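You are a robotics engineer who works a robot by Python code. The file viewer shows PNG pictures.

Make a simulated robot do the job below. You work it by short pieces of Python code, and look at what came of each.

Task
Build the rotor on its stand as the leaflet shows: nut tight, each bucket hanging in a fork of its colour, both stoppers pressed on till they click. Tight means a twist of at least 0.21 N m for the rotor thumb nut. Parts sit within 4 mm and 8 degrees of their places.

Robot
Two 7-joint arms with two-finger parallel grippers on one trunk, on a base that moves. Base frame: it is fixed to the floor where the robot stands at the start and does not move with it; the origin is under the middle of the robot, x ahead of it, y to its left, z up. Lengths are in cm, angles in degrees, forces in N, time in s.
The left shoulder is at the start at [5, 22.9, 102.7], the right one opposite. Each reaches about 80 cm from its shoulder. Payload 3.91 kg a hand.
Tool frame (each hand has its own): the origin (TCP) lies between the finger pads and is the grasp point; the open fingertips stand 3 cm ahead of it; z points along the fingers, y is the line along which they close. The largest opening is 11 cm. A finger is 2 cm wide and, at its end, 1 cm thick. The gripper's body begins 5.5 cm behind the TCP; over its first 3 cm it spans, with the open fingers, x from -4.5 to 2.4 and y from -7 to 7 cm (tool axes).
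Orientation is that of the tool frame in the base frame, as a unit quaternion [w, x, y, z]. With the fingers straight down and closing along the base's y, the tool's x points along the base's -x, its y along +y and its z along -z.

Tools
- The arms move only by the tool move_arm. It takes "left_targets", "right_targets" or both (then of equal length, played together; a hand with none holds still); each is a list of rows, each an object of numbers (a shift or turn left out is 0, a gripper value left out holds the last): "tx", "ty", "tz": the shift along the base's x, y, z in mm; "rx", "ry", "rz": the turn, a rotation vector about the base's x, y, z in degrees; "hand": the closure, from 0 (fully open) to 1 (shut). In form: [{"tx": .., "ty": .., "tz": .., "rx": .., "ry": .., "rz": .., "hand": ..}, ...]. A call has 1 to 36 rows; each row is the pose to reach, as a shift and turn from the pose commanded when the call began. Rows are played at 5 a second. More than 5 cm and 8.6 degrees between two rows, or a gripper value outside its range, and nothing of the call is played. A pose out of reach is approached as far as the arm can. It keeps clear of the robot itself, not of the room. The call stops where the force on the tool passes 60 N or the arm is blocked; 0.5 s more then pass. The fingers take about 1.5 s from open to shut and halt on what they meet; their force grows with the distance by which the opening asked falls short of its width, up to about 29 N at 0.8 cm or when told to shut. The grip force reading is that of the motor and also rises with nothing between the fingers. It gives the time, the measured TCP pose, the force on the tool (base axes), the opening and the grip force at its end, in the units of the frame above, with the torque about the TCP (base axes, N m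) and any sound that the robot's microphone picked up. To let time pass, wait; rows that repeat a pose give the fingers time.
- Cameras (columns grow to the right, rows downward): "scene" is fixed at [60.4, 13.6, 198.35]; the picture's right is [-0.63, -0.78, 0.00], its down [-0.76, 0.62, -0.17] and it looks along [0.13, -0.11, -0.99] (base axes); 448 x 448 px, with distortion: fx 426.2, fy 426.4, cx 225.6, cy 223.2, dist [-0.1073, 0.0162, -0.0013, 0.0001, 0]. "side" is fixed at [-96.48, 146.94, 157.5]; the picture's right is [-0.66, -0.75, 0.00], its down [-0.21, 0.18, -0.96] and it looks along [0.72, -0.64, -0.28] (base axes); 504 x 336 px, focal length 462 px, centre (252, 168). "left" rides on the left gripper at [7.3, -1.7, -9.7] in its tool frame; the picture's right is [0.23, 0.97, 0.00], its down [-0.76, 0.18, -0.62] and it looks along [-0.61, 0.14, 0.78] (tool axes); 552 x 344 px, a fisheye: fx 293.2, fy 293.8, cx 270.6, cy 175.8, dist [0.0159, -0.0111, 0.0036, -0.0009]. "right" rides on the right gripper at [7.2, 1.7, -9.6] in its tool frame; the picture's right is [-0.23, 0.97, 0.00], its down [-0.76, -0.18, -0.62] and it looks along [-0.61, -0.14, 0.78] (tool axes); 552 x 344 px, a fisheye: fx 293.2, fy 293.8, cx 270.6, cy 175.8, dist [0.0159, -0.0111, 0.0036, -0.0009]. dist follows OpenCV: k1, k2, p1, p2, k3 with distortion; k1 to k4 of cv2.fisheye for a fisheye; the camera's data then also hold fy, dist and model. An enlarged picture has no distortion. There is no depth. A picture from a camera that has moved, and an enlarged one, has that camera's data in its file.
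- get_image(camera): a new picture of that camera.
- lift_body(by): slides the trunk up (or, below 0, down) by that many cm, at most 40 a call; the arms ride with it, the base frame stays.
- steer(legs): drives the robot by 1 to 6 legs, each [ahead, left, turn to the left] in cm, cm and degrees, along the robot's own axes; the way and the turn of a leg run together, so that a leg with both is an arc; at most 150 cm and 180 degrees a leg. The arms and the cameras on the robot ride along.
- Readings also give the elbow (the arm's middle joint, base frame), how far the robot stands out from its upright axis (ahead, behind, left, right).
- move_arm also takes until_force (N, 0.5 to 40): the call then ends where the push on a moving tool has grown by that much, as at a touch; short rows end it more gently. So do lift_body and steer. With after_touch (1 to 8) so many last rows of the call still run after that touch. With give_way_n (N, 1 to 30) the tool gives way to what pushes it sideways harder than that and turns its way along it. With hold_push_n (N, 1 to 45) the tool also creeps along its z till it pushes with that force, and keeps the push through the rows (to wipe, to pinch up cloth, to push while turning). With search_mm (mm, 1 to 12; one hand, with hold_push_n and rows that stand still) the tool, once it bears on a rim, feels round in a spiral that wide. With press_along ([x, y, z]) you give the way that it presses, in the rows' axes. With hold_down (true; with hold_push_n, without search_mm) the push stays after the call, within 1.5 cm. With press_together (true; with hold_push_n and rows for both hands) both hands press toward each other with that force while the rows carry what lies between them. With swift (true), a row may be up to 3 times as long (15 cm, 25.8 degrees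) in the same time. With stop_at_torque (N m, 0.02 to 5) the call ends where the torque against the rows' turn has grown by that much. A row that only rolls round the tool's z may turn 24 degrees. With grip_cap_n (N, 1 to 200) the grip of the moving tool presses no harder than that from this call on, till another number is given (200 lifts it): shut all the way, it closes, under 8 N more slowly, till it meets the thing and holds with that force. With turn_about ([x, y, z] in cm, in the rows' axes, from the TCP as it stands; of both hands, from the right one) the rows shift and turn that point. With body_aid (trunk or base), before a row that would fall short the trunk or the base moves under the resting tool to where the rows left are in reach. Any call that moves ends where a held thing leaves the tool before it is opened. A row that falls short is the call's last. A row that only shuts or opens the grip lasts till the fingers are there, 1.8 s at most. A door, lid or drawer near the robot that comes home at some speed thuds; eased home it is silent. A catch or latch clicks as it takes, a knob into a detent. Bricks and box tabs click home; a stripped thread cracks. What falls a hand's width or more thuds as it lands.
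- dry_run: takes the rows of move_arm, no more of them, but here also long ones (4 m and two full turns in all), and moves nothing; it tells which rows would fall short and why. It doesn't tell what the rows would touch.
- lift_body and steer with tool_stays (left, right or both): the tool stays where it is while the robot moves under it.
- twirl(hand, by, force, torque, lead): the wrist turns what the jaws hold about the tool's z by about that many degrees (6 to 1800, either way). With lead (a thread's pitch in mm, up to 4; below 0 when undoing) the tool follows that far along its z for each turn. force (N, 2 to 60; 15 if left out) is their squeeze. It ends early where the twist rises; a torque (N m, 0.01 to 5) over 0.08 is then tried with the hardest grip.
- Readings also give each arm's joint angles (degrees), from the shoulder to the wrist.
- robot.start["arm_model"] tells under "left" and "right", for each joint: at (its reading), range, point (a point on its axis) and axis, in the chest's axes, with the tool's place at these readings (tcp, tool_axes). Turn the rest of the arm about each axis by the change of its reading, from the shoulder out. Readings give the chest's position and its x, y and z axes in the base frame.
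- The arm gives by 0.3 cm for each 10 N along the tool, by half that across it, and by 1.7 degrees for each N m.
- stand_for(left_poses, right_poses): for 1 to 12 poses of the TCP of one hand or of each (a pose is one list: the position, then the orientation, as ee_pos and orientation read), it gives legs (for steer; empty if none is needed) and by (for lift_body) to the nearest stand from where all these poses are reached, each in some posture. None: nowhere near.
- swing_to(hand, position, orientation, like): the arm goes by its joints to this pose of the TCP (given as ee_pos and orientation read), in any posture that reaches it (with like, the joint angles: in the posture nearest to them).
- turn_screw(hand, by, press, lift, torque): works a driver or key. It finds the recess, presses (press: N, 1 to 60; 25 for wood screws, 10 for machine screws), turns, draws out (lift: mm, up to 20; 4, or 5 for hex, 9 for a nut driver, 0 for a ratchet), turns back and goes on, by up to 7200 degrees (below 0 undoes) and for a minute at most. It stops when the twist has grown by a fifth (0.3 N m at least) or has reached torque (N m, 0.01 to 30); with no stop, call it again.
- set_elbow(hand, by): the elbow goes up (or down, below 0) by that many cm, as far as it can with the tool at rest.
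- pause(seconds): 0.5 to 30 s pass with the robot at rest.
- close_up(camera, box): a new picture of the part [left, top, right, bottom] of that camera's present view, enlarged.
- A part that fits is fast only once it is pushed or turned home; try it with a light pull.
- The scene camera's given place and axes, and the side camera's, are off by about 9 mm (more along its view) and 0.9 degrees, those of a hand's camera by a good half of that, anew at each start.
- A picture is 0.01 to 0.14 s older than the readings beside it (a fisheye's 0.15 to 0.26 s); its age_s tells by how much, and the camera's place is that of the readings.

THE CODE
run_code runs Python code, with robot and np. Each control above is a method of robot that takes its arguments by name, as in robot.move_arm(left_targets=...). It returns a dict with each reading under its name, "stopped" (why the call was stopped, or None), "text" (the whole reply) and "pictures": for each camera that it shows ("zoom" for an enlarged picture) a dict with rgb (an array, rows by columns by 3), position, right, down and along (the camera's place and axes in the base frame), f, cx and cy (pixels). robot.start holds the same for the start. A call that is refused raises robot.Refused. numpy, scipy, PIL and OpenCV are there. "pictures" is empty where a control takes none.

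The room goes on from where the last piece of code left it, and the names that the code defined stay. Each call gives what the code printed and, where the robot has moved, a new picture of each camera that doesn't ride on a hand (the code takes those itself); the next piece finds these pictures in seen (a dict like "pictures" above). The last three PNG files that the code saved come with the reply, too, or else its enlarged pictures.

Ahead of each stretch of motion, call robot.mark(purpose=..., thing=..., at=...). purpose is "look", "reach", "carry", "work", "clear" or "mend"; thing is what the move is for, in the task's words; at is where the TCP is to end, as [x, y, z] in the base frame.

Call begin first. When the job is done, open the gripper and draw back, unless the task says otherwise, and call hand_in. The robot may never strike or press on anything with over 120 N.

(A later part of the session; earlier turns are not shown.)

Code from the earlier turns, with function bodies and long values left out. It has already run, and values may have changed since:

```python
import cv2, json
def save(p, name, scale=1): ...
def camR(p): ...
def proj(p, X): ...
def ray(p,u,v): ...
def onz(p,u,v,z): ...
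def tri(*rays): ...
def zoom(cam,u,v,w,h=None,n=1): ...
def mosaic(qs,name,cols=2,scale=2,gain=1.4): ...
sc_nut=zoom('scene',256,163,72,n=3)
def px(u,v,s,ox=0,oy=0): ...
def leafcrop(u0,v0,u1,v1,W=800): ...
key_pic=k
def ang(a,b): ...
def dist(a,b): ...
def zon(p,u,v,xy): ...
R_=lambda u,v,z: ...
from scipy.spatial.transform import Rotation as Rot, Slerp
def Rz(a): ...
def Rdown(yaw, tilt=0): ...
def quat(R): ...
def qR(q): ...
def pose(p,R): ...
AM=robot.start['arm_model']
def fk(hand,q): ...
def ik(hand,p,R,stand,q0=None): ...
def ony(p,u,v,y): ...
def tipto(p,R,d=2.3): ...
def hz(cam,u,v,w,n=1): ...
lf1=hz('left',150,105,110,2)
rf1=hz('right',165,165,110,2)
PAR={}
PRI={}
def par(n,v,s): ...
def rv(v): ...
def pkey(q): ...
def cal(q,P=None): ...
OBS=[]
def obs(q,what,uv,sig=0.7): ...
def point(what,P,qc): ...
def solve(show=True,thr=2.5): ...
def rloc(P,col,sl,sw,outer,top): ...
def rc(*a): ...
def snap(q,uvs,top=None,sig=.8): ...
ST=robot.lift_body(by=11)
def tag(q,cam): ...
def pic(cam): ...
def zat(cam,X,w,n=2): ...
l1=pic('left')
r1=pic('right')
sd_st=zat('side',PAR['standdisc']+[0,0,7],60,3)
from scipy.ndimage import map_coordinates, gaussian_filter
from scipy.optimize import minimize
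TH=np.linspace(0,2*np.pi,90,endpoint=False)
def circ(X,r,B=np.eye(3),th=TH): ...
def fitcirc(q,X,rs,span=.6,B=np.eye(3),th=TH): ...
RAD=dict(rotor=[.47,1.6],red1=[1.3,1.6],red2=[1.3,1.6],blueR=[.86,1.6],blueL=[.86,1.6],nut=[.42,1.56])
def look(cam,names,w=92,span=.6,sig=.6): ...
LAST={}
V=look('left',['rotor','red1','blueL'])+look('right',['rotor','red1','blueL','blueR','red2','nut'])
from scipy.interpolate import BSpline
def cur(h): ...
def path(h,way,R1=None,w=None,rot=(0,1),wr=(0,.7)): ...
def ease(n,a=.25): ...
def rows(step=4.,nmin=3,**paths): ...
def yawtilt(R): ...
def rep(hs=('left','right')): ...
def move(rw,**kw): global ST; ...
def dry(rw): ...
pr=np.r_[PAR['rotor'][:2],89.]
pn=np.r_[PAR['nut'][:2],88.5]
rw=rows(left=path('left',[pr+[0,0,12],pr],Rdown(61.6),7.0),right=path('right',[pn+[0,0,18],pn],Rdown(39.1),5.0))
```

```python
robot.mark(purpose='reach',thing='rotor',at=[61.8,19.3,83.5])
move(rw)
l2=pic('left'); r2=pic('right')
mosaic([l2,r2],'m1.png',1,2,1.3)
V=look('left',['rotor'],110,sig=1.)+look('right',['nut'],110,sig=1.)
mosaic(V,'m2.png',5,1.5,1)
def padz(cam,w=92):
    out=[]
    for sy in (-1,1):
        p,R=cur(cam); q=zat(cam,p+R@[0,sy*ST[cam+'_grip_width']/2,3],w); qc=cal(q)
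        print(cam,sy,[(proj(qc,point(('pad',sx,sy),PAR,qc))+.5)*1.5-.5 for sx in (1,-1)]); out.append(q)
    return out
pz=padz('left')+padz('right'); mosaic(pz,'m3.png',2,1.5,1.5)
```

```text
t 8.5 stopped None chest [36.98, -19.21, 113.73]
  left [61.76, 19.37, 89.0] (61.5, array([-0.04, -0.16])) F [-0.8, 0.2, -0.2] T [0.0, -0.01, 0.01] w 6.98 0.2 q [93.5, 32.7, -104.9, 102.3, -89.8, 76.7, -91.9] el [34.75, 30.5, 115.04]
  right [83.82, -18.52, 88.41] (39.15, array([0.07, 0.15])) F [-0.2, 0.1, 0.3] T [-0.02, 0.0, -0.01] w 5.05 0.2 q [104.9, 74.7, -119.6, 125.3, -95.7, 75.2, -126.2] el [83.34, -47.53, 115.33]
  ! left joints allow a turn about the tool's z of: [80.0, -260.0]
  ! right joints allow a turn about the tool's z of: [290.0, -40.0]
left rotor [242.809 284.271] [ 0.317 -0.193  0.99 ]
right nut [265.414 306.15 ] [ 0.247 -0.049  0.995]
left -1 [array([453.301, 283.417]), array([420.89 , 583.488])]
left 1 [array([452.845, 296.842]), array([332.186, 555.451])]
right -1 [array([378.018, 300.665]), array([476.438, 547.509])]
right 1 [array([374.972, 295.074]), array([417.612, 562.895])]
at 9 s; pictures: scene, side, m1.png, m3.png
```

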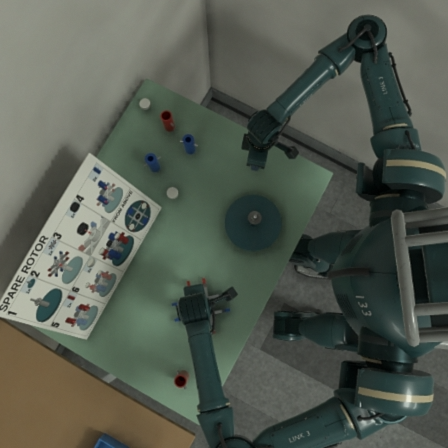

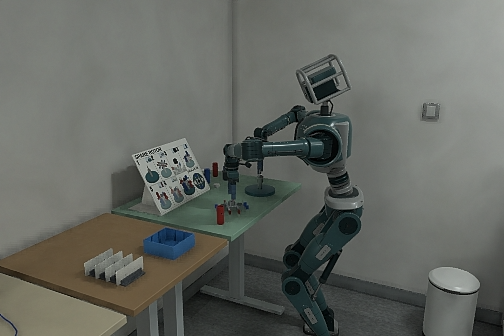

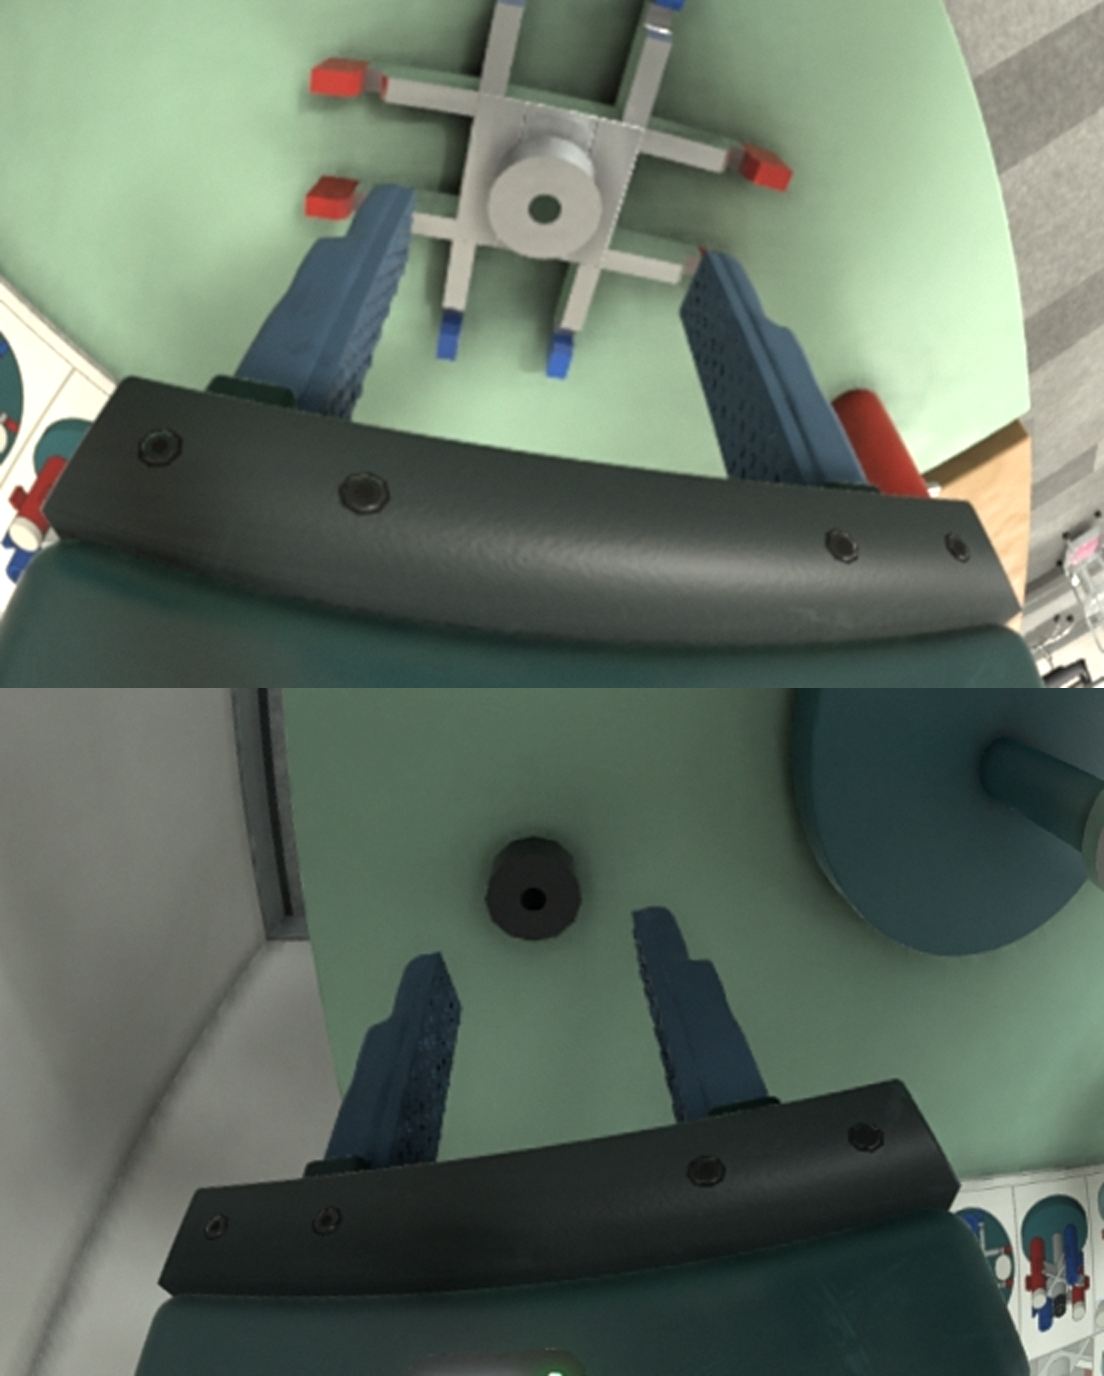

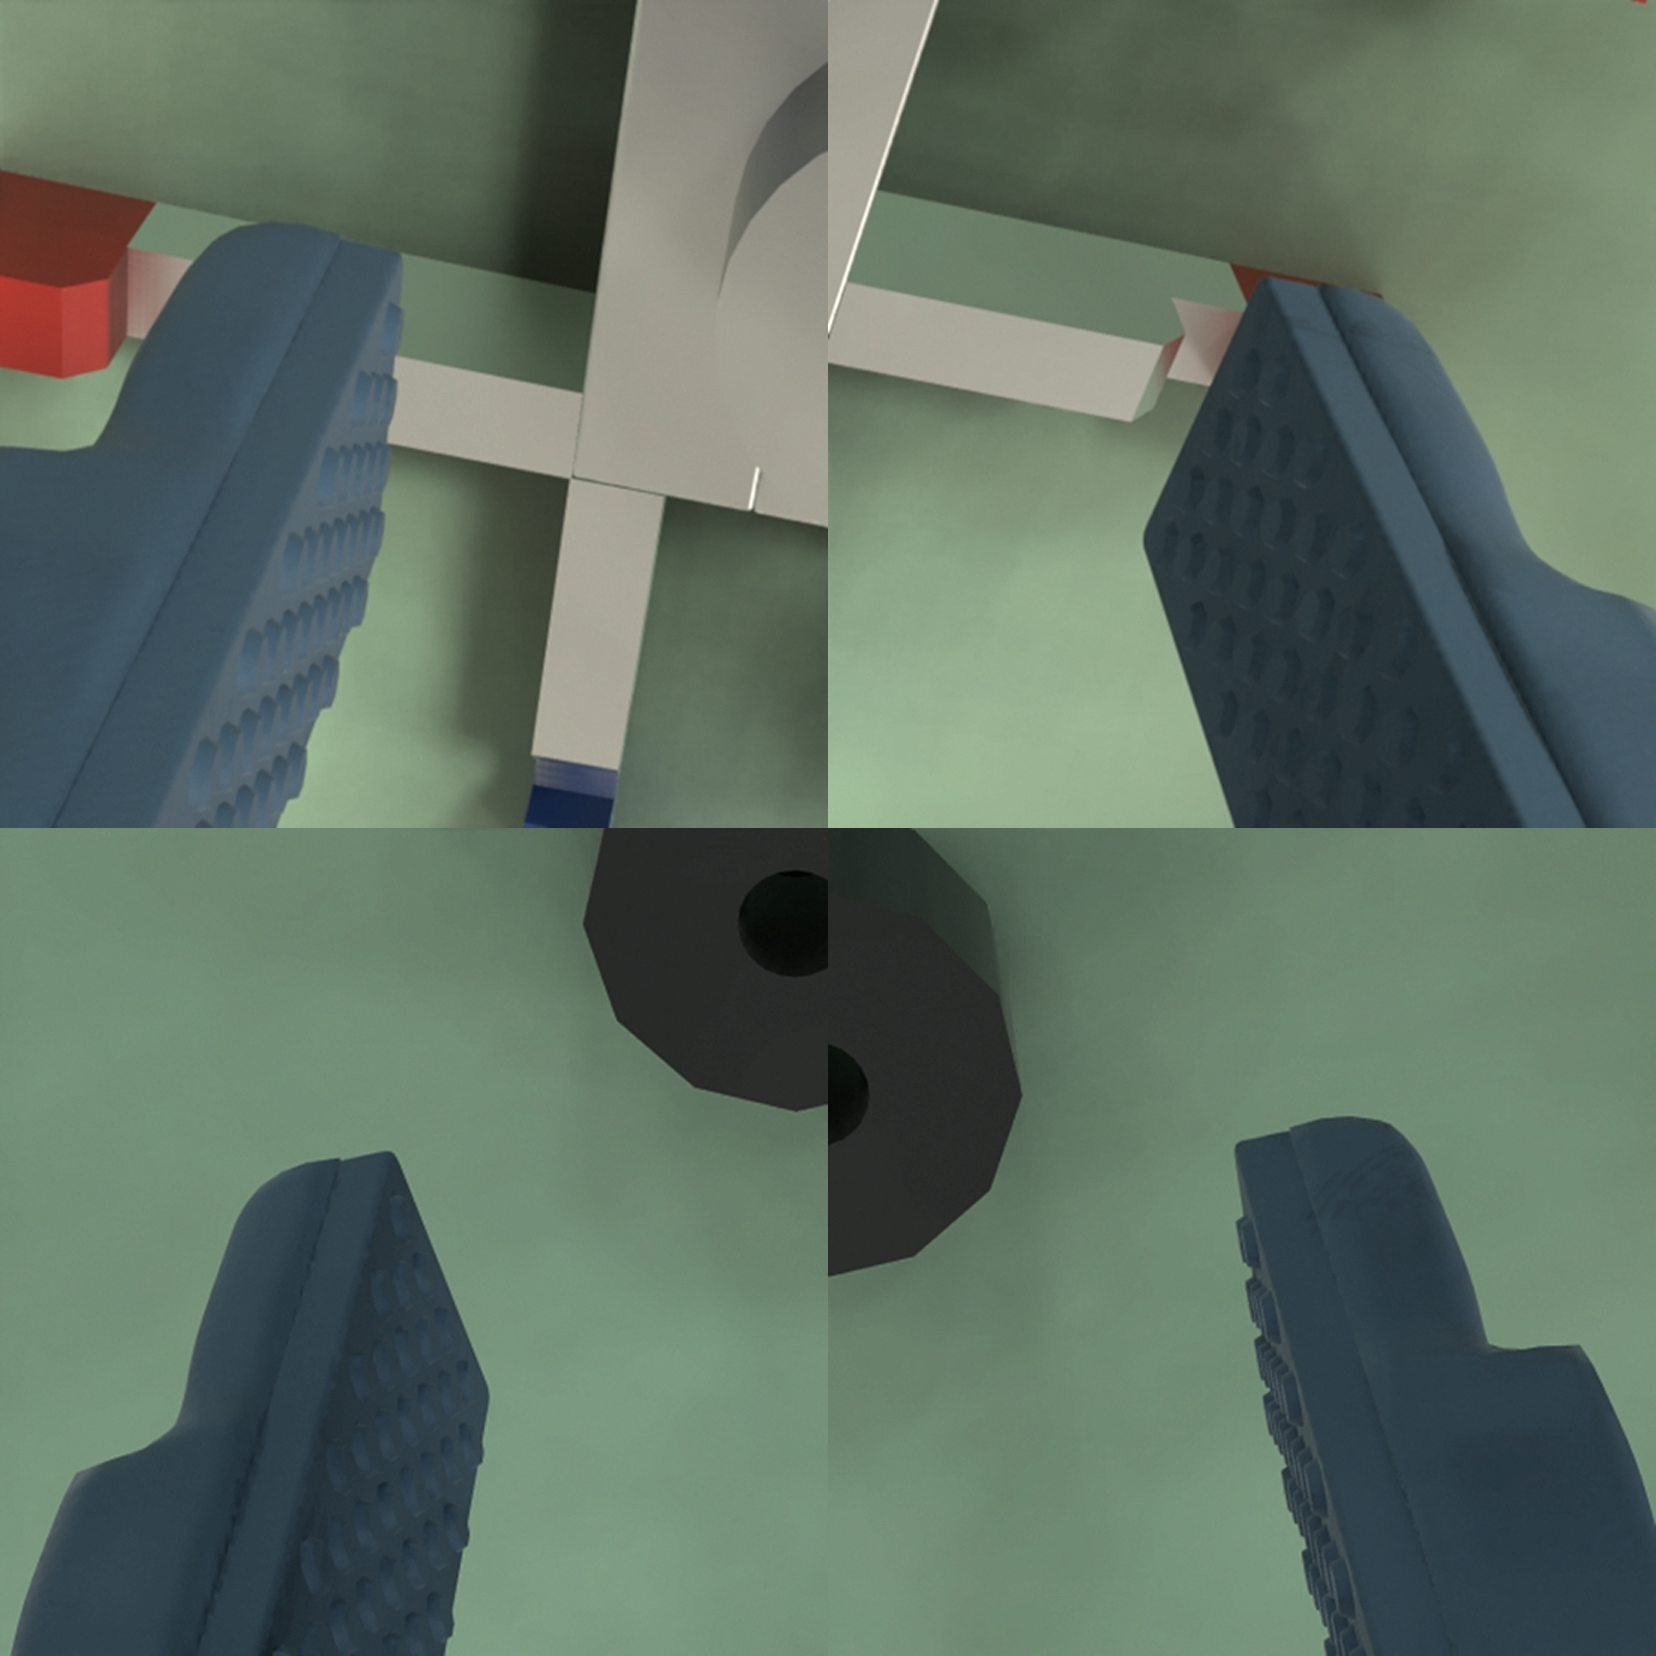

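```python
for q in (lf1,l1,l2,rf1,r1,r2):
    print(q['cam'],q['R'].T@(q['position']-q['tcp']),np.round((camR(q)@q['R']).ravel(),4))
for h in('left','right'):
    a,b,_=fk(h,ST[h+'_joint angles']); B=np.array(ST['chest axes']).T
    print(B@a+ST['chest position'],ST[h+'_ee_pos'])
```

```text
left [ 7.164 -1.616 -9.584] [ 0.226  0.974  0.001 -0.762  0.178 -0.623 -0.607  0.14   0.782]
left [ 7.23  -1.716 -9.761] [ 0.228  0.974  0.002 -0.762  0.179 -0.623 -0.607  0.14   0.783]
left [ 7.337 -1.883 -9.709] [ 0.227  0.974 -0.001 -0.761  0.177 -0.624 -0.607  0.142  0.782]
right [ 7.24  1.52 -9.53] [-0.227  0.974  0.    -0.762 -0.178 -0.623 -0.607 -0.142  0.782]
right [ 7.041  1.807 -9.544] [-0.227  0.974 -0.    -0.764 -0.178 -0.62  -0.604 -0.141  0.784]
right [ 7.161  1.671 -9.696] [-0.23   0.973  0.001 -0.761 -0.179 -0.624 -0.607 -0.144  0.782]
[61.813 19.242 88.963] [61.76, 19.37, 89.0]
[ 83.795 -18.591  88.529] [83.82, -18.52, 88.41]
at 9 s; pictures: none, as the robot has not moved
```

```python
def orth(M):
    U,_,Vt=np.linalg.svd(M); return U@Vt
MP=dict(left=np.array([7.27,-1.71,-9.69]),right=np.array([7.18,1.68,-9.6]))
MR=dict(left=orth(sum(camR(q)@q['R'] for q in (lf1,l1,l2))),right=orth(sum(camR(q)@q['R'] for q in (rf1,r1,r2))))
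def fuse(h,tcp,R,q,ja,cp,ca):
    a,b,_=fk(h,ja); B=np.array(ca).T; pf=B@a+cp; Rf=B@b
    Rc=camR(q).T@MR[h]; Rm=orth(R+Rc+.5*Rf); pc=q['position']-Rm@MP[h]
    return (tcp+pc+pf)/3,Rm,np.array([tcp,pc,pf])
FUS={}
CA1=[[0.7353, 0.6777, -0.0002], [-0.6777, 0.7353, 0.0], [0.0002, 0.0001, 1.0]]
for q,ja,cp,ca in [(lf1,AM['left']['at'],[0,0,102.68],np.eye(3)),(rf1,AM['right']['at'],[0,0,102.68],np.eye(3)),
   (l1,[116.0, 38.4, -75.5, 99.6, -62.4, 115.1, -109.8],[36.98,-19.19,113.73],CA1),(r1,[131.1, 45.7, -87.5, 99.2, -53.9, 115.0, -117.5],[36.98,-19.19,113.73],CA1),
   (l2,ST['left_joint angles'],ST['chest position'],ST['chest axes']),(r2,ST['right_joint angles'],ST['chest position'],ST['chest axes'])]:
    FUS[pkey(q)]=fuse(q['cam'],q['tcp'],q['R'],q,ja,cp,ca); print(q['cam'],(FUS[pkey(q)][2]-FUS[pkey(q)][0]).ravel())
def tag(q,cam):
    q['cam']=cam
    if cam in('left','right'):
        q['tcp']=np.array(ST[cam+'_ee_pos']); q['R']=qR(ST[cam+'_orientation']); q['w']=ST[cam+'_grip_width']
        if pkey(q) not in FUS: FUS[pkey(q)]=fuse(cam,q['tcp'],q['R'],q,ST[cam+'_joint angles'],ST['chest position'],ST['chest axes'])
    return q
def pkey(q):
    if 'pk' not in q: q['pk']='n_'+q['cam']+str(np.round(q['tcp'],2))
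    return q['pk']
def cal(q,P=None):
    P=P or PAR; h=q['cam']; c=P[h]; o=dict(q)
    if 'tcp' in q:
        t,R,_=FUS[pkey(q)]
        if pkey(q) in P: n=P[pkey(q)]; t=t+n[:3]; R=rv(n[3:])@R
        o['tcp'],o['R']=t,R; M=MR[h]@R.T; pos=t+R@MP[h]
    else: M=camR(q); pos=q['position']
    o['position']=pos+M.T@c[:3]; o['right'],o['down'],o['along']=rv(c[3:])@M
    return o
def cur(h):
    o=cal(pic(h)); return o['tcp'],o['R']
for k_ in PRI:
    if k_.startswith('n_'): PRI[k_]=(np.zeros(6),np.array([.045]*3+[.06]*3))
def obs(q,what,uv,sig=0.7):
    if 'tcp' in q and pkey(q) not in PAR: par(pkey(q),np.zeros(6),[.045]*3+[.06]*3)
    OBS.append((q,what,np.array(uv,float),sig))
obs(pz[0],('pad',1,-1),px(405,253,1.5),2.5)
obs(pz[1],('pad',1,1),px(1264,276,1.5,828),2.5); obs(pz[1],('pad',-1,1),px(1141,539,1.5,828),2.5)
obs(pz[2],('pad',1,-1),px(394,1149,1.5,0,828),2.5); obs(pz[2],('pad',-1,-1),px(491,1392,1.5,0,828),2.5)
obs(pz[3],('pad',1,1),px(1233,1142,1.5,828,828),2.5)
solve()
```

```text
left [-0.059 -0.046  0.048  0.049  0.042 -0.057  0.011  0.004  0.008]
right [ 0.022  0.096  0.002 -0.033 -0.062 -0.064  0.012 -0.034  0.062]
left [-0.037  0.014 -0.042 -0.005  0.028  0.024  0.042 -0.042  0.018]
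right [-0.02  -0.059  0.013 -0.019  0.125 -0.054  0.039 -0.066  0.042]
left [-0.055  0.087  0.005  0.057 -0.046  0.028 -0.002 -0.041 -0.033]
right [-0.     0.022 -0.073  0.026  0.026  0.027 -0.025 -0.048  0.046]
scene [ 0.769  0.245 -0.687 -0.552 -0.311 -0.084] +- [0.34 0.43 0.12 0.2  0.17 0.07]
side [ 0.256  0.384 -0.859 -0.276 -0.069  0.542] +- [0.34 0.36 0.49 0.09 0.09 0.15]
left [-0.285  0.3    0.543  0.023  0.277 -0.189] +- [0.02 0.03 0.05 0.09 0.08 0.06]
right [-0.036 -0.059 -1.287  0.287  0.017 -0.177] +- [0.02 0.03 0.06 0.09 0.07 0.06]
pad [0.969 0.051 3.002] +- [0.01 0.02 0.03]
n_left[ 38.39  15.98 109.02] [ 0.021 -0.009 -0.011  0.001  0.025 -0.014] +- [0.04 0.04 0.04 0.05 0.06 0.05]
n_right[ 36.13 -20.63 112.73] [ 0.015 -0.003  0.006 -0.008 -0.026 -0.013] +- [0.04 0.04 0.04 0.05 0.06 0.05]
rotor [62.036 19.263 83.334] +- [0.04 0.05 0.09]
red1 [50.718 34.604 87.743] +- [0.04 0.06 0.1 ]
red2 [109.085  -6.449  87.705] +- [0.1  0.07 0.13]
blueR [99.527 -6.824 87.711] +- [0.08 0.06 0.12]
blueL [101.791   4.597  87.694] +- [0.08 0.07 0.11]
stop1 [92.137  5.456 81.633] +- [0.1  0.09 0.19]
standdisc [70.86  -6.721 81.79 ] +- [0.08 0.08 0.18]
ryaw [-28.419] +- [0.08]
rg [7.611 2.498 1.771 1.876 3.566] +- [0.01 0.01 0.01 0.03 0.04]
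nut [ 83.918 -18.784  81.592] +- [0.08 0.04 0.18]
n_left[ 54.3   18.74 119.87] [ 0.007  0.014  0.034  0.013 -0.027  0.018] +- [0.04 0.04 0.04 0.05 0.05 0.05]
n_right[ 77.56  -9.98 123.69] [ 0.007 -0.014 -0.003 -0.001  0.022 -0.008] +- [0.04 0.04 0.04 0.05 0.05 0.05]
tip [71.026 -6.804 92.797] +- [0.06 0.06 0.1 ]
n_left[61.76 19.37 89.  ] [-0.044 -0.002 -0.006 -0.     0.008 -0.   ] +- [0.03 0.04 0.04 0.06 0.06 0.06]
n_right[ 83.82 -18.52  88.41] [-0.008  0.003 -0.003  0.001  0.002 -0.   ] +- [0.04 0.04 0.04 0.06 0.06 0.06]
rms 0.5093775293555426
  big 49 left rc('r', -1, -1, 0, 1) [379.833 145.833] [-0.224  2.122]
at 9 s; pictures: none, as the robot has not moved
```

```python
def addgrip(rw,**hv):
    for k_,v in rw.items():
        d=dict(v[-1]); 
        if k_[:-8] in hv: d['hand']=hv[k_[:-8]]
        v.append(d)
    return rw
robot.mark(purpose='reach',thing='rotor and thumb nut',at=[62.0,19.3,83.3])
rw=rows(step=1.6,left=path('left',[np.r_[PAR['rotor'][:2],86.5],np.r_[PAR['rotor'][:2],83.3]],Rdown(61.6)),right=path('right',[np.r_[PAR['nut'][:2],86.5],np.r_[PAR['nut'][:2],83.25]],Rdown(39.1)))
move(addgrip(addgrip(rw),left=1,right=1))
l3=pic('left'); r3=pic('right')
mosaic([l3,r3],'m1.png',1,2,1.3)
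def inhand(h,X,rs,w=130,span=.4,B=np.eye(3),th=TH):
    q=zat(h,X,w); uv,c,v,vis=fitcirc(q,X,rs,span,B,th); qc=cal(q); loc=qc['R'].T@(c-qc['tcp'])
    print(h,'centre',c,'fit',v,'in tool',loc,'tcp',qc['tcp']); return loc,vis,q
rot_loc,v1,qrot=inhand('left',PAR['rotor'],RAD['rotor']); nut_loc,v2,qnut=inhand('right',PAR['nut'],[.42])
mosaic([v1,v2],'m2.png',2,1.5,1)
```

```text
t 11.1 stopped None chest [36.97, -19.21, 113.74]
  left [62.23, 19.34, 83.43] (61.85, array([-0.06,  0.1 ])) F [-0.2, -0.1, -0.3] T [0.19, 0.01, 0.01] w 4.96 28.9 q [87.6, 30.5, -107.5, 98.5, -95.0, 71.8, -91.7] el [35.86, 30.22, 111.92]
  right [83.82, -18.76, 83.28] (39.15, array([-0.29, -0.22])) F [-0.2, 0.2, 0.5] T [-0.02, 0.0, -0.01] w 3.0 29.0 q [97.0, 72.4, -121.7, 122.1, -101.8, 67.9, -125.1] el [84.05, -46.55, 114.17]
  ! left_mean force: [0.03, -0.1, 0.05]
  ! right_mean force: [-0.01, -0.02, 0.06]
  ! left joints allow a turn about the tool's z of: [80.0, -260.0]
  ! right joints allow a turn about the tool's z of: [290.0, -40.0]
left centre [62.203 19.253 83.334] fit [ 0.167 -0.01   1.014] in tool [-0.003  0.033  0.103] tcp [62.23  19.235 83.437]
right centre [ 83.958 -18.711  81.592] fit [0.041 0.073 1.026] in tool [-0.185 -0.019  1.706] tcp [ 83.81  -18.809  83.298]
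at 11 s; pictures: scene, side, m1.png, m2.png
```

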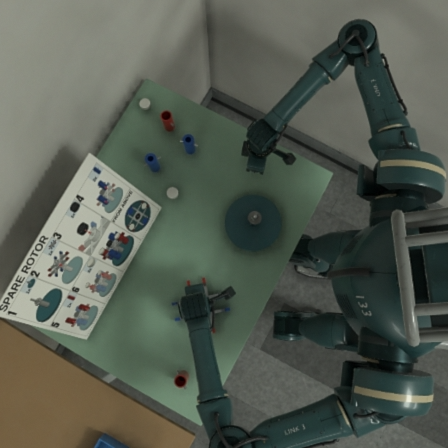

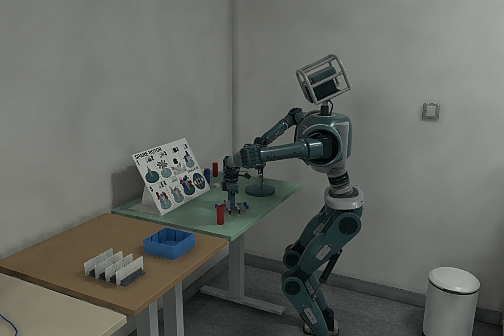

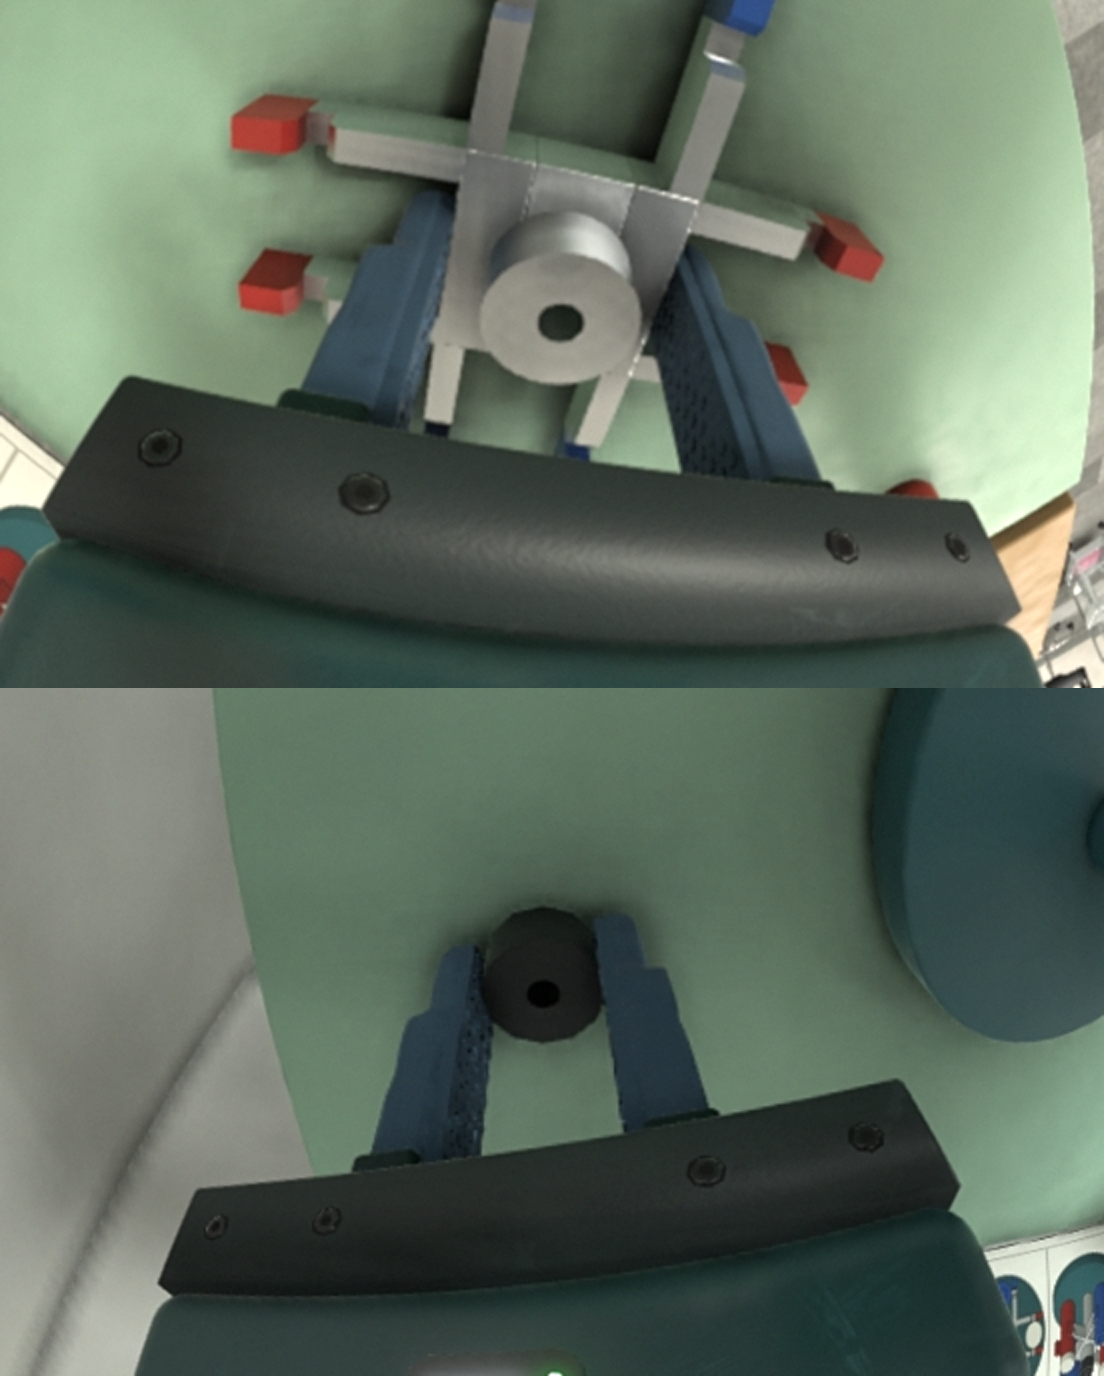

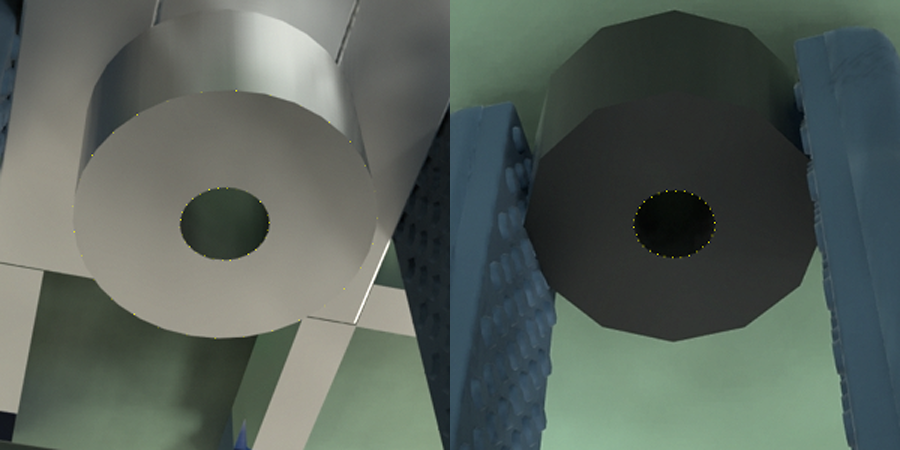

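```python
kc=cal(key_pic); c=[onz(kc,*px(u,v,2),89.4) for u,v in [(320,466),(409,565),(578,426),(492,325)]]
print('key',np.mean(c,0),ang(c[1],c[2]),ang(c[0],c[3]),ang(c[0],c[1]),ang(c[3],c[2]))
uv,cc,v,vis=fitcirc(key_pic,[71.03,-6.8,88.2],[1.75],.3); print('collar',cc,v)
C=np.array([71.03,-6.80])
robot.mark(purpose='carry',thing='rotor',at=[71.0,-6.8,91.9])
pl,_=cur('left'); pr_,_=cur('right')
rw=rows(left=path('left',[pl+[0,0,8],[64,13,100.5],np.r_[C+[-.8,2.5],100.5],np.r_[C,97.6]],Rdown(0.7),rot=(.1,.95)),right=path('right',[pr_+[0,0,8],[86,-22,99]]))
if 'every row' in dry(rw):
    move(rw)
    l4=pic('left'); sd=zat('side',np.r_[C,92],60,3); sc=zat('scene',np.r_[C,92],72,2)
    mosaic([l4],'m1.png',1,2,1.4); mosaic([sd],'m2.png',1,3,1.5); mosaic([sc],'m3.png',1,2,1.5)
```

```text
key [70.998 -6.795 89.4  ] -89.66460490330093 -89.6853911744692 -178.20460725793436 -179.8971965206791
collar [71.015 -6.802 88.2  ] [-0.015 -0.002  1.029]
every row is in reach
t 12.9 stopped stopped in row 7 (right hand): the held thing left the tool; the commanded pose is now the measured one chest [37.01, -18.99, 113.71]
  left [63.32, 14.34, 97.69] (40.13, array([ 0.08, -0.22])) F [0.4, 0.4, -2.3] T [0.01, 0.02, -0.01] w 4.96 28.6 q [101.1, 27.1, -97.7, 104.2, -81.0, 84.9, -106.5] el [37.05, 29.46, 118.98]
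  right [84.07, -19.23, 89.89] (39.15, array([-0.18, -0.18])) F [0.5, -0.8, -0.2] T [0.01, 0.03, -0.01] w 0.04 17.9 q [104.2, 76.9, -115.6, 125.7, -94.1, 78.7, -128.0] el [82.67, -48.39, 115.04]
  ! left joints allow a turn about the tool's z of: [60.0, -300.0]
  ! right joints allow a turn about the tool's z of: [300.0, -40.0]
  ! stopped in row 7 (right hand): the held thing left the tool; the commanded pose is now the measured one
at 13 s; pictures: scene, side, m1.png, m2.png, m3.png
```

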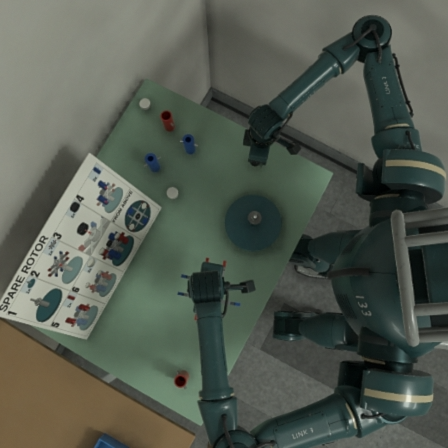

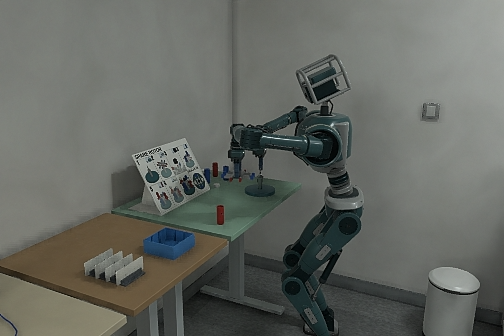

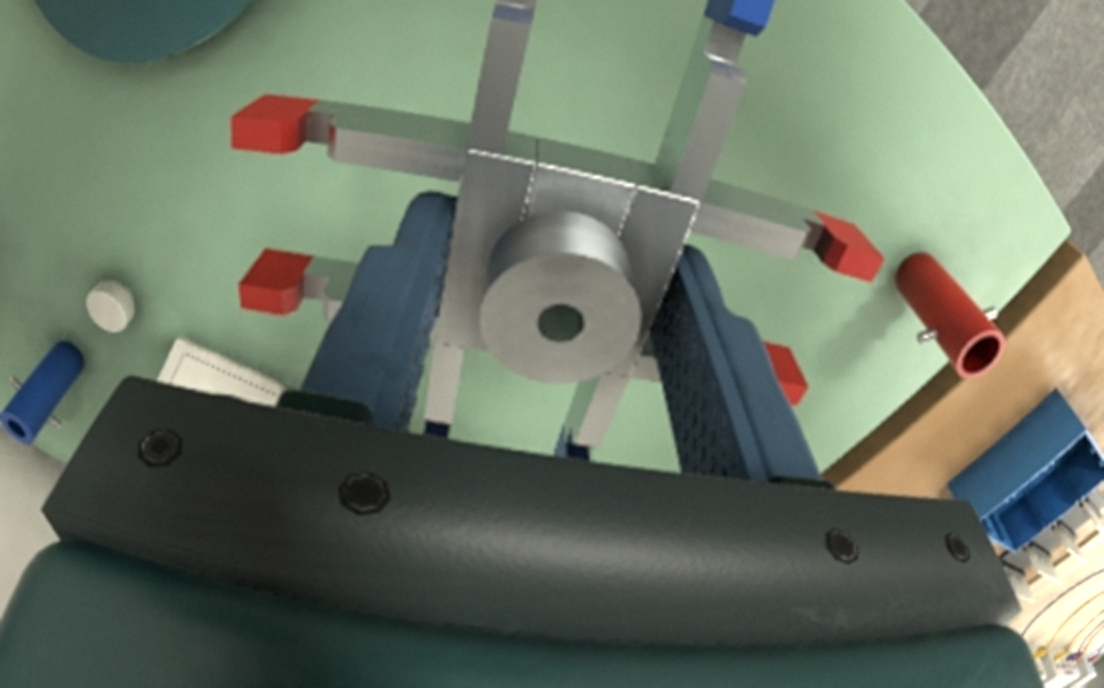

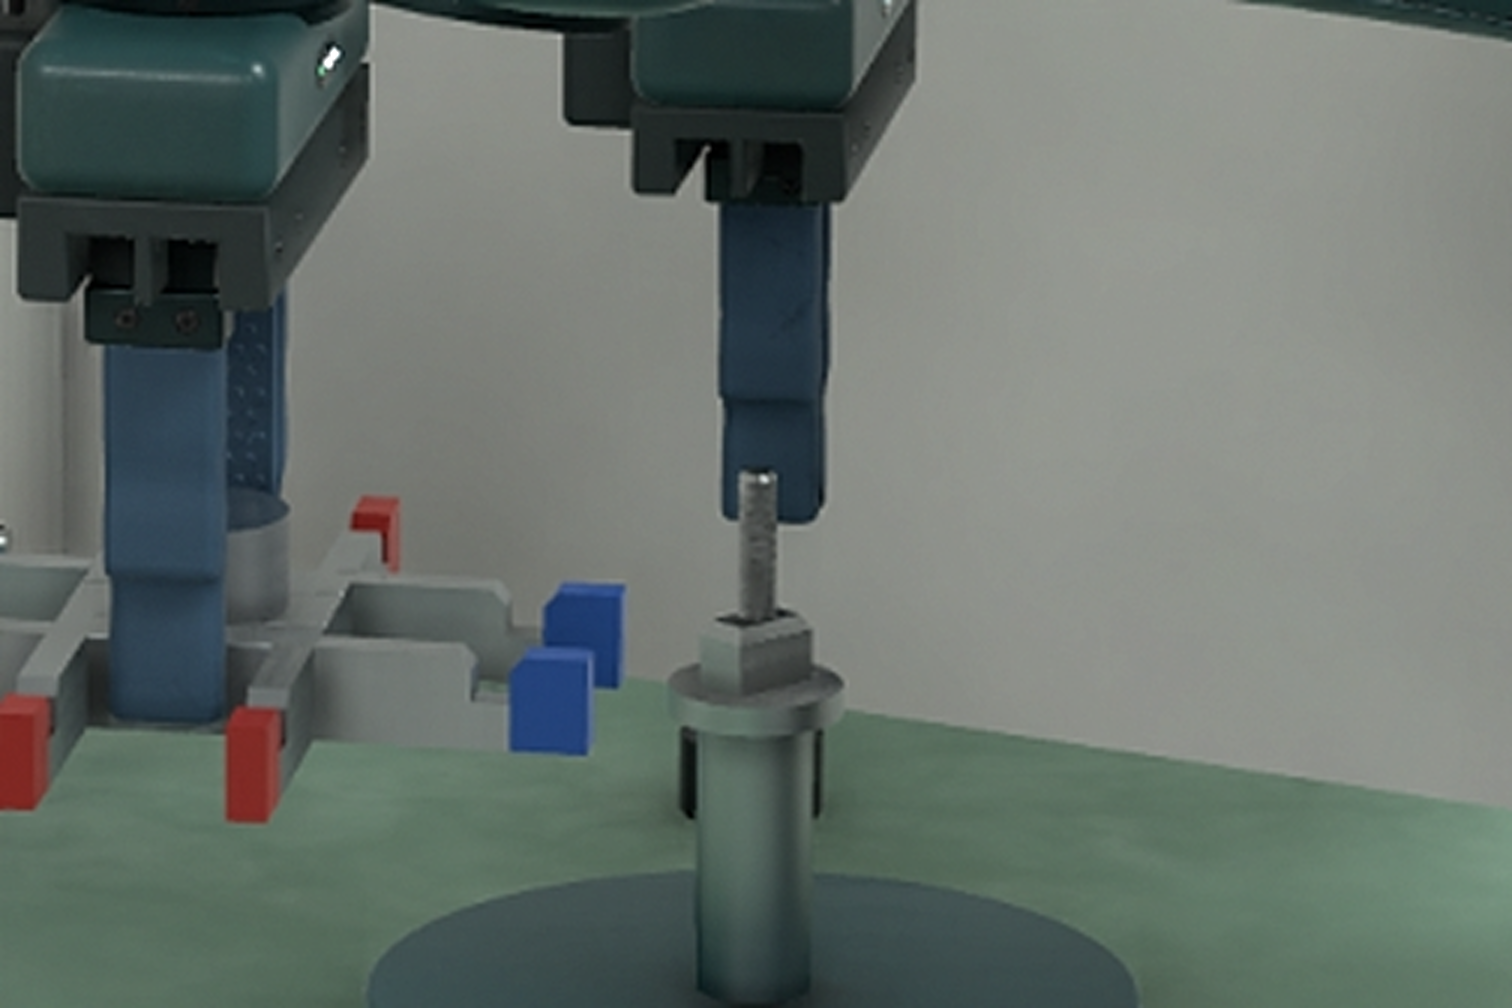

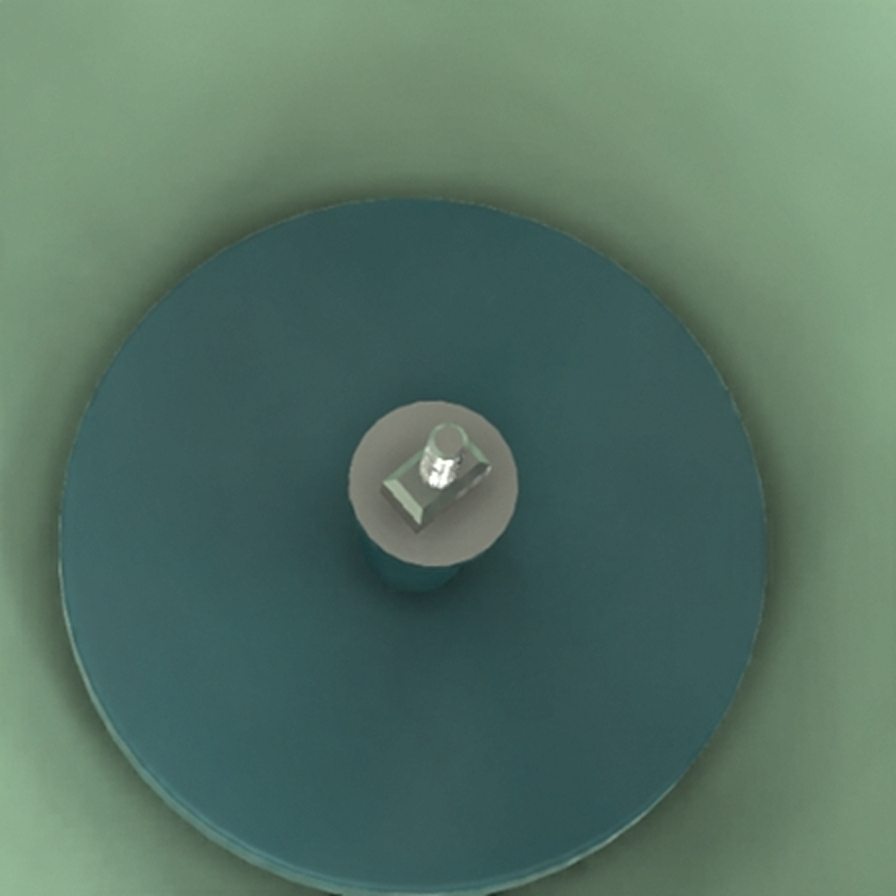

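```python
r4=pic('right'); mosaic([r4],'m1.png',1,2,1.4)
loc,v2,qn=inhand('right',PAR['nut'],RAD['nut'],110,.9)
mosaic([qn,qnut],'m2.png',2,1.5,2.2)
print(ST['text']); print([round(a['tz'],1) for a in rw['right_targets']])
```

```text
right centre [ 84.764 -19.105  81.592] fit [ 0.846 -0.32   1.008] in tool [-0.579 -0.387  8.287] tcp [ 84.093 -19.152  89.881]
time_s: 12.9
left_ee_pos: [63.32, 14.34, 97.69]
left_orientation: [0.0, -0.343, 0.939, -0.002]
left_force: [0.4, 0.4, -2.3]
left_torque: [0.01, 0.02, -0.01]
left_grip_width: 4.96
left_finger_force: 28.6
left_joint angles: [101.1, 27.1, -97.7, 104.2, -81.0, 84.9, -106.5]
left_elbow: [37.05, 29.46, 118.98]
right_ee_pos: [84.07, -19.23, 89.89]
right_orientation: [-0.002, -0.335, 0.942, -0.001]
right_force: [0.5, -0.8, -0.2]
right_torque: [0.01, 0.03, -0.01]
right_grip_width: 0.04
right_finger_force: 17.9
right_joint angles: [104.2, 76.9, -115.6, 125.7, -94.1, 78.7, -128.0]
right_elbow: [82.67, -48.39, 115.04]
left joints allow a turn about the tool's z of: [60.0, -300.0]
right joints allow a turn about the tool's z of: [300.0, -40.0]
trunk travel left (down, up): [-35.7, 14.6]
robot x, y, heading: [36.85, -19.04, 42.8]
stands out: [46.7, 29.5, 41.1, 59.3]
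chest position: [37.01, -18.99, 113.71]
chest axes: [[0.7353, 0.6778, -0.0004], [-0.6778, 0.7353, -0.0003], [0.0001, 0.0005, 1.0]]
stopped in row 7 (right hand): the held thing left the tool; the commanded pose is now the measured one
[2.2, 8.9, 20.0, 34.9, 50.3, 65.6, 80.8, 95.8, 110.6, 125.1, 138.9, 149.0, 155.0, 157.0]
at 13 s; pictures: m1.png, m2.png
```

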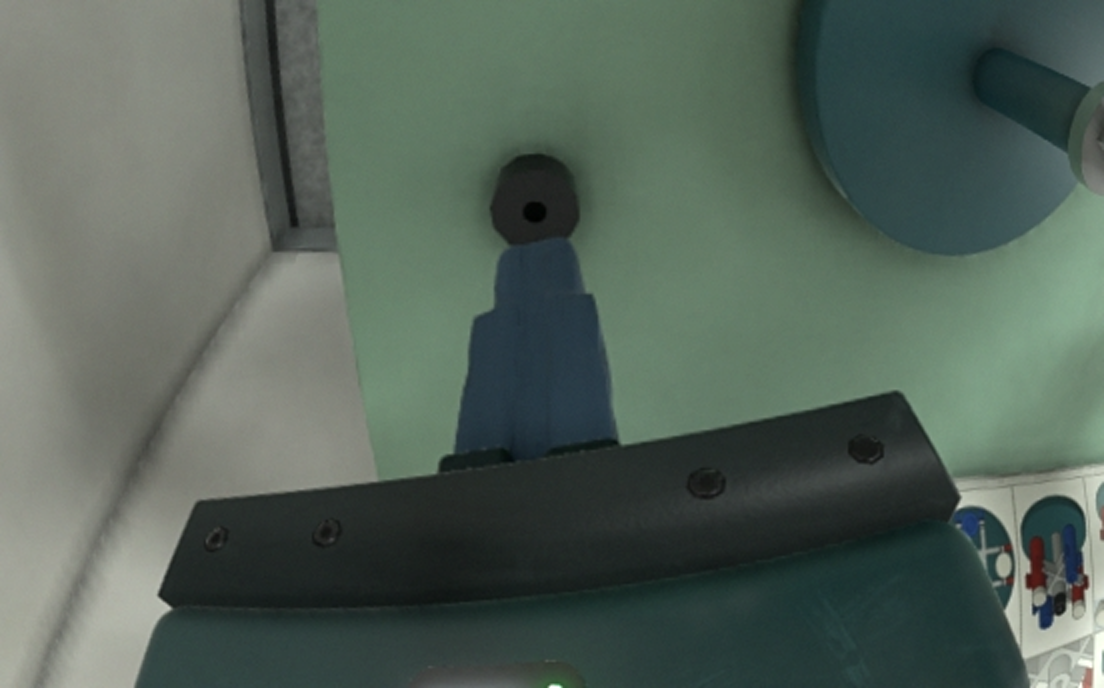

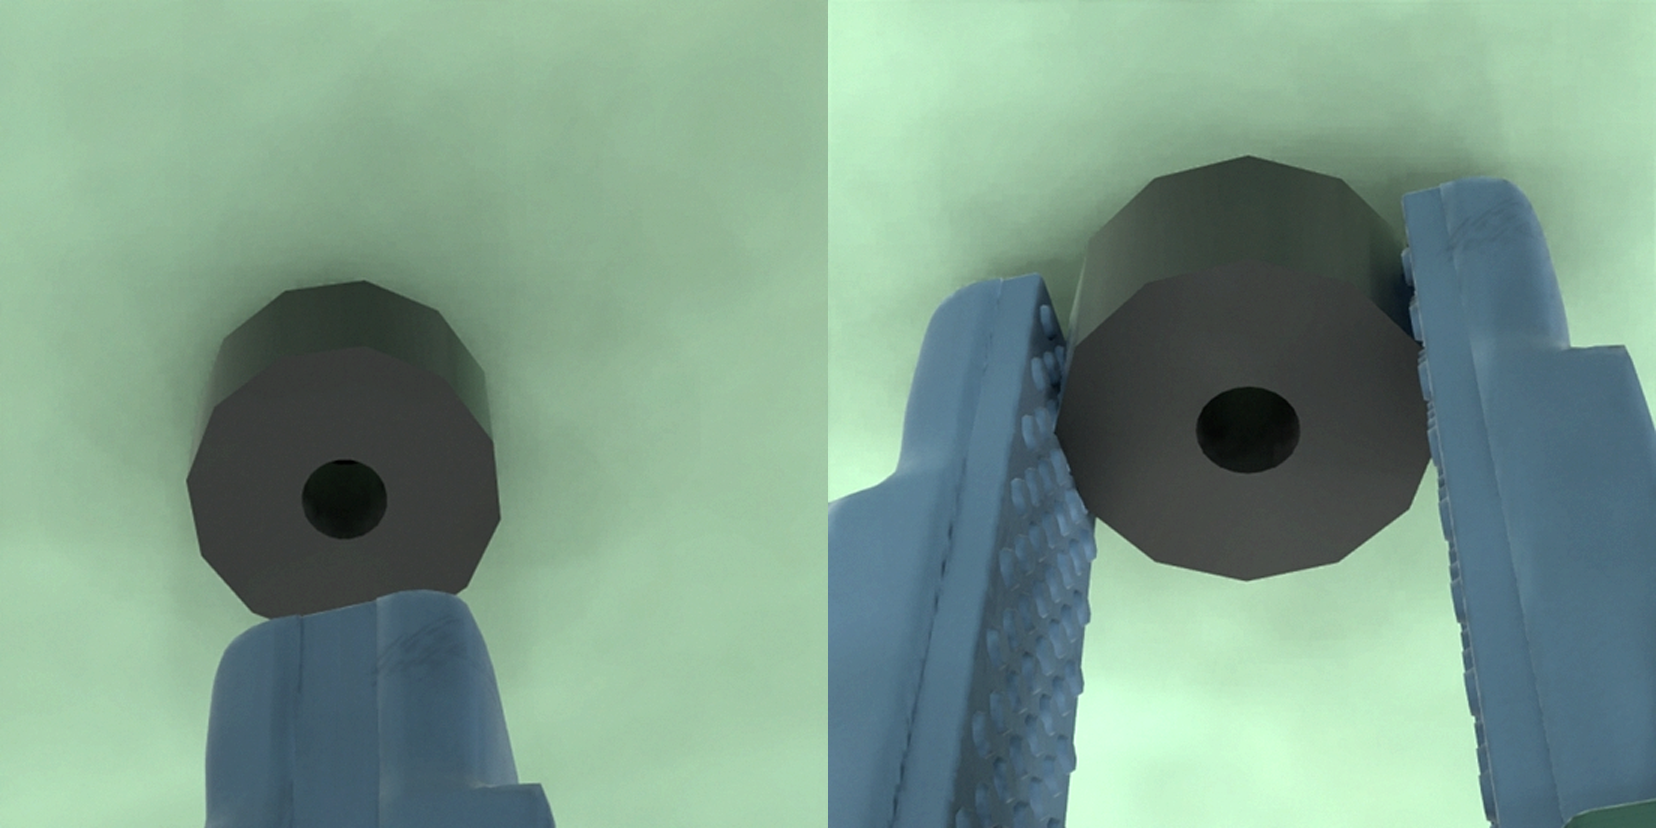

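```python
nut_new=np.array([84.764,-19.105,81.592])
V=look('left',['red1'],92,sig=.8)
rot_loc,v1,qrot=inhand('left',cur('left')[0]+cur('left')[1]@rot_loc,RAD['rotor'])
robot.mark(purpose='carry',thing='rotor',at=[71.0,-6.8,91.9])
rw=rows(left=path('left',[[66,6,100.3],np.r_[C+[-.5,1.5],100.3],np.r_[C,97.6]],Rdown(0.4),rot=(0,.95)))
move(rw)
l4=pic('left'); sd=zat('side',np.r_[C,92],60,3); sc=zat('scene',np.r_[C,92],72,2); r4=pic('right')
mosaic([l4,r4],'m1.png',1,2,1.4); mosaic([sd],'m2.png',1,3,1.5); mosaic([sc],'m3.png',1,2,1.5)
```

```text
left red1 [229.088 281.406] [0.051 0.2   0.99 ]
left centre [63.427 14.427 97.555] fit [ 0.002 -0.001  1.013] in tool [-0.004  0.031  0.103] tcp [63.444 14.401 97.659]
t 14.8 stopped None chest [37.02, -19.03, 113.75]
  left [70.89, -6.88, 97.64] (0.34, array([-0.  ,  0.11])) F [-0.1, 0.5, -3.6] T [0.0, -0.01, -0.02] w 4.96 28.6 q [99.7, -9.4, -93.4, 88.2, -80.4, 85.4, -125.4] el [51.67, 16.26, 118.77]
  ! left joints allow a turn about the tool's z of: [40.0, -310.0]
at 15 s; pictures: scene, side, m1.png, m2.png, m3.png
```

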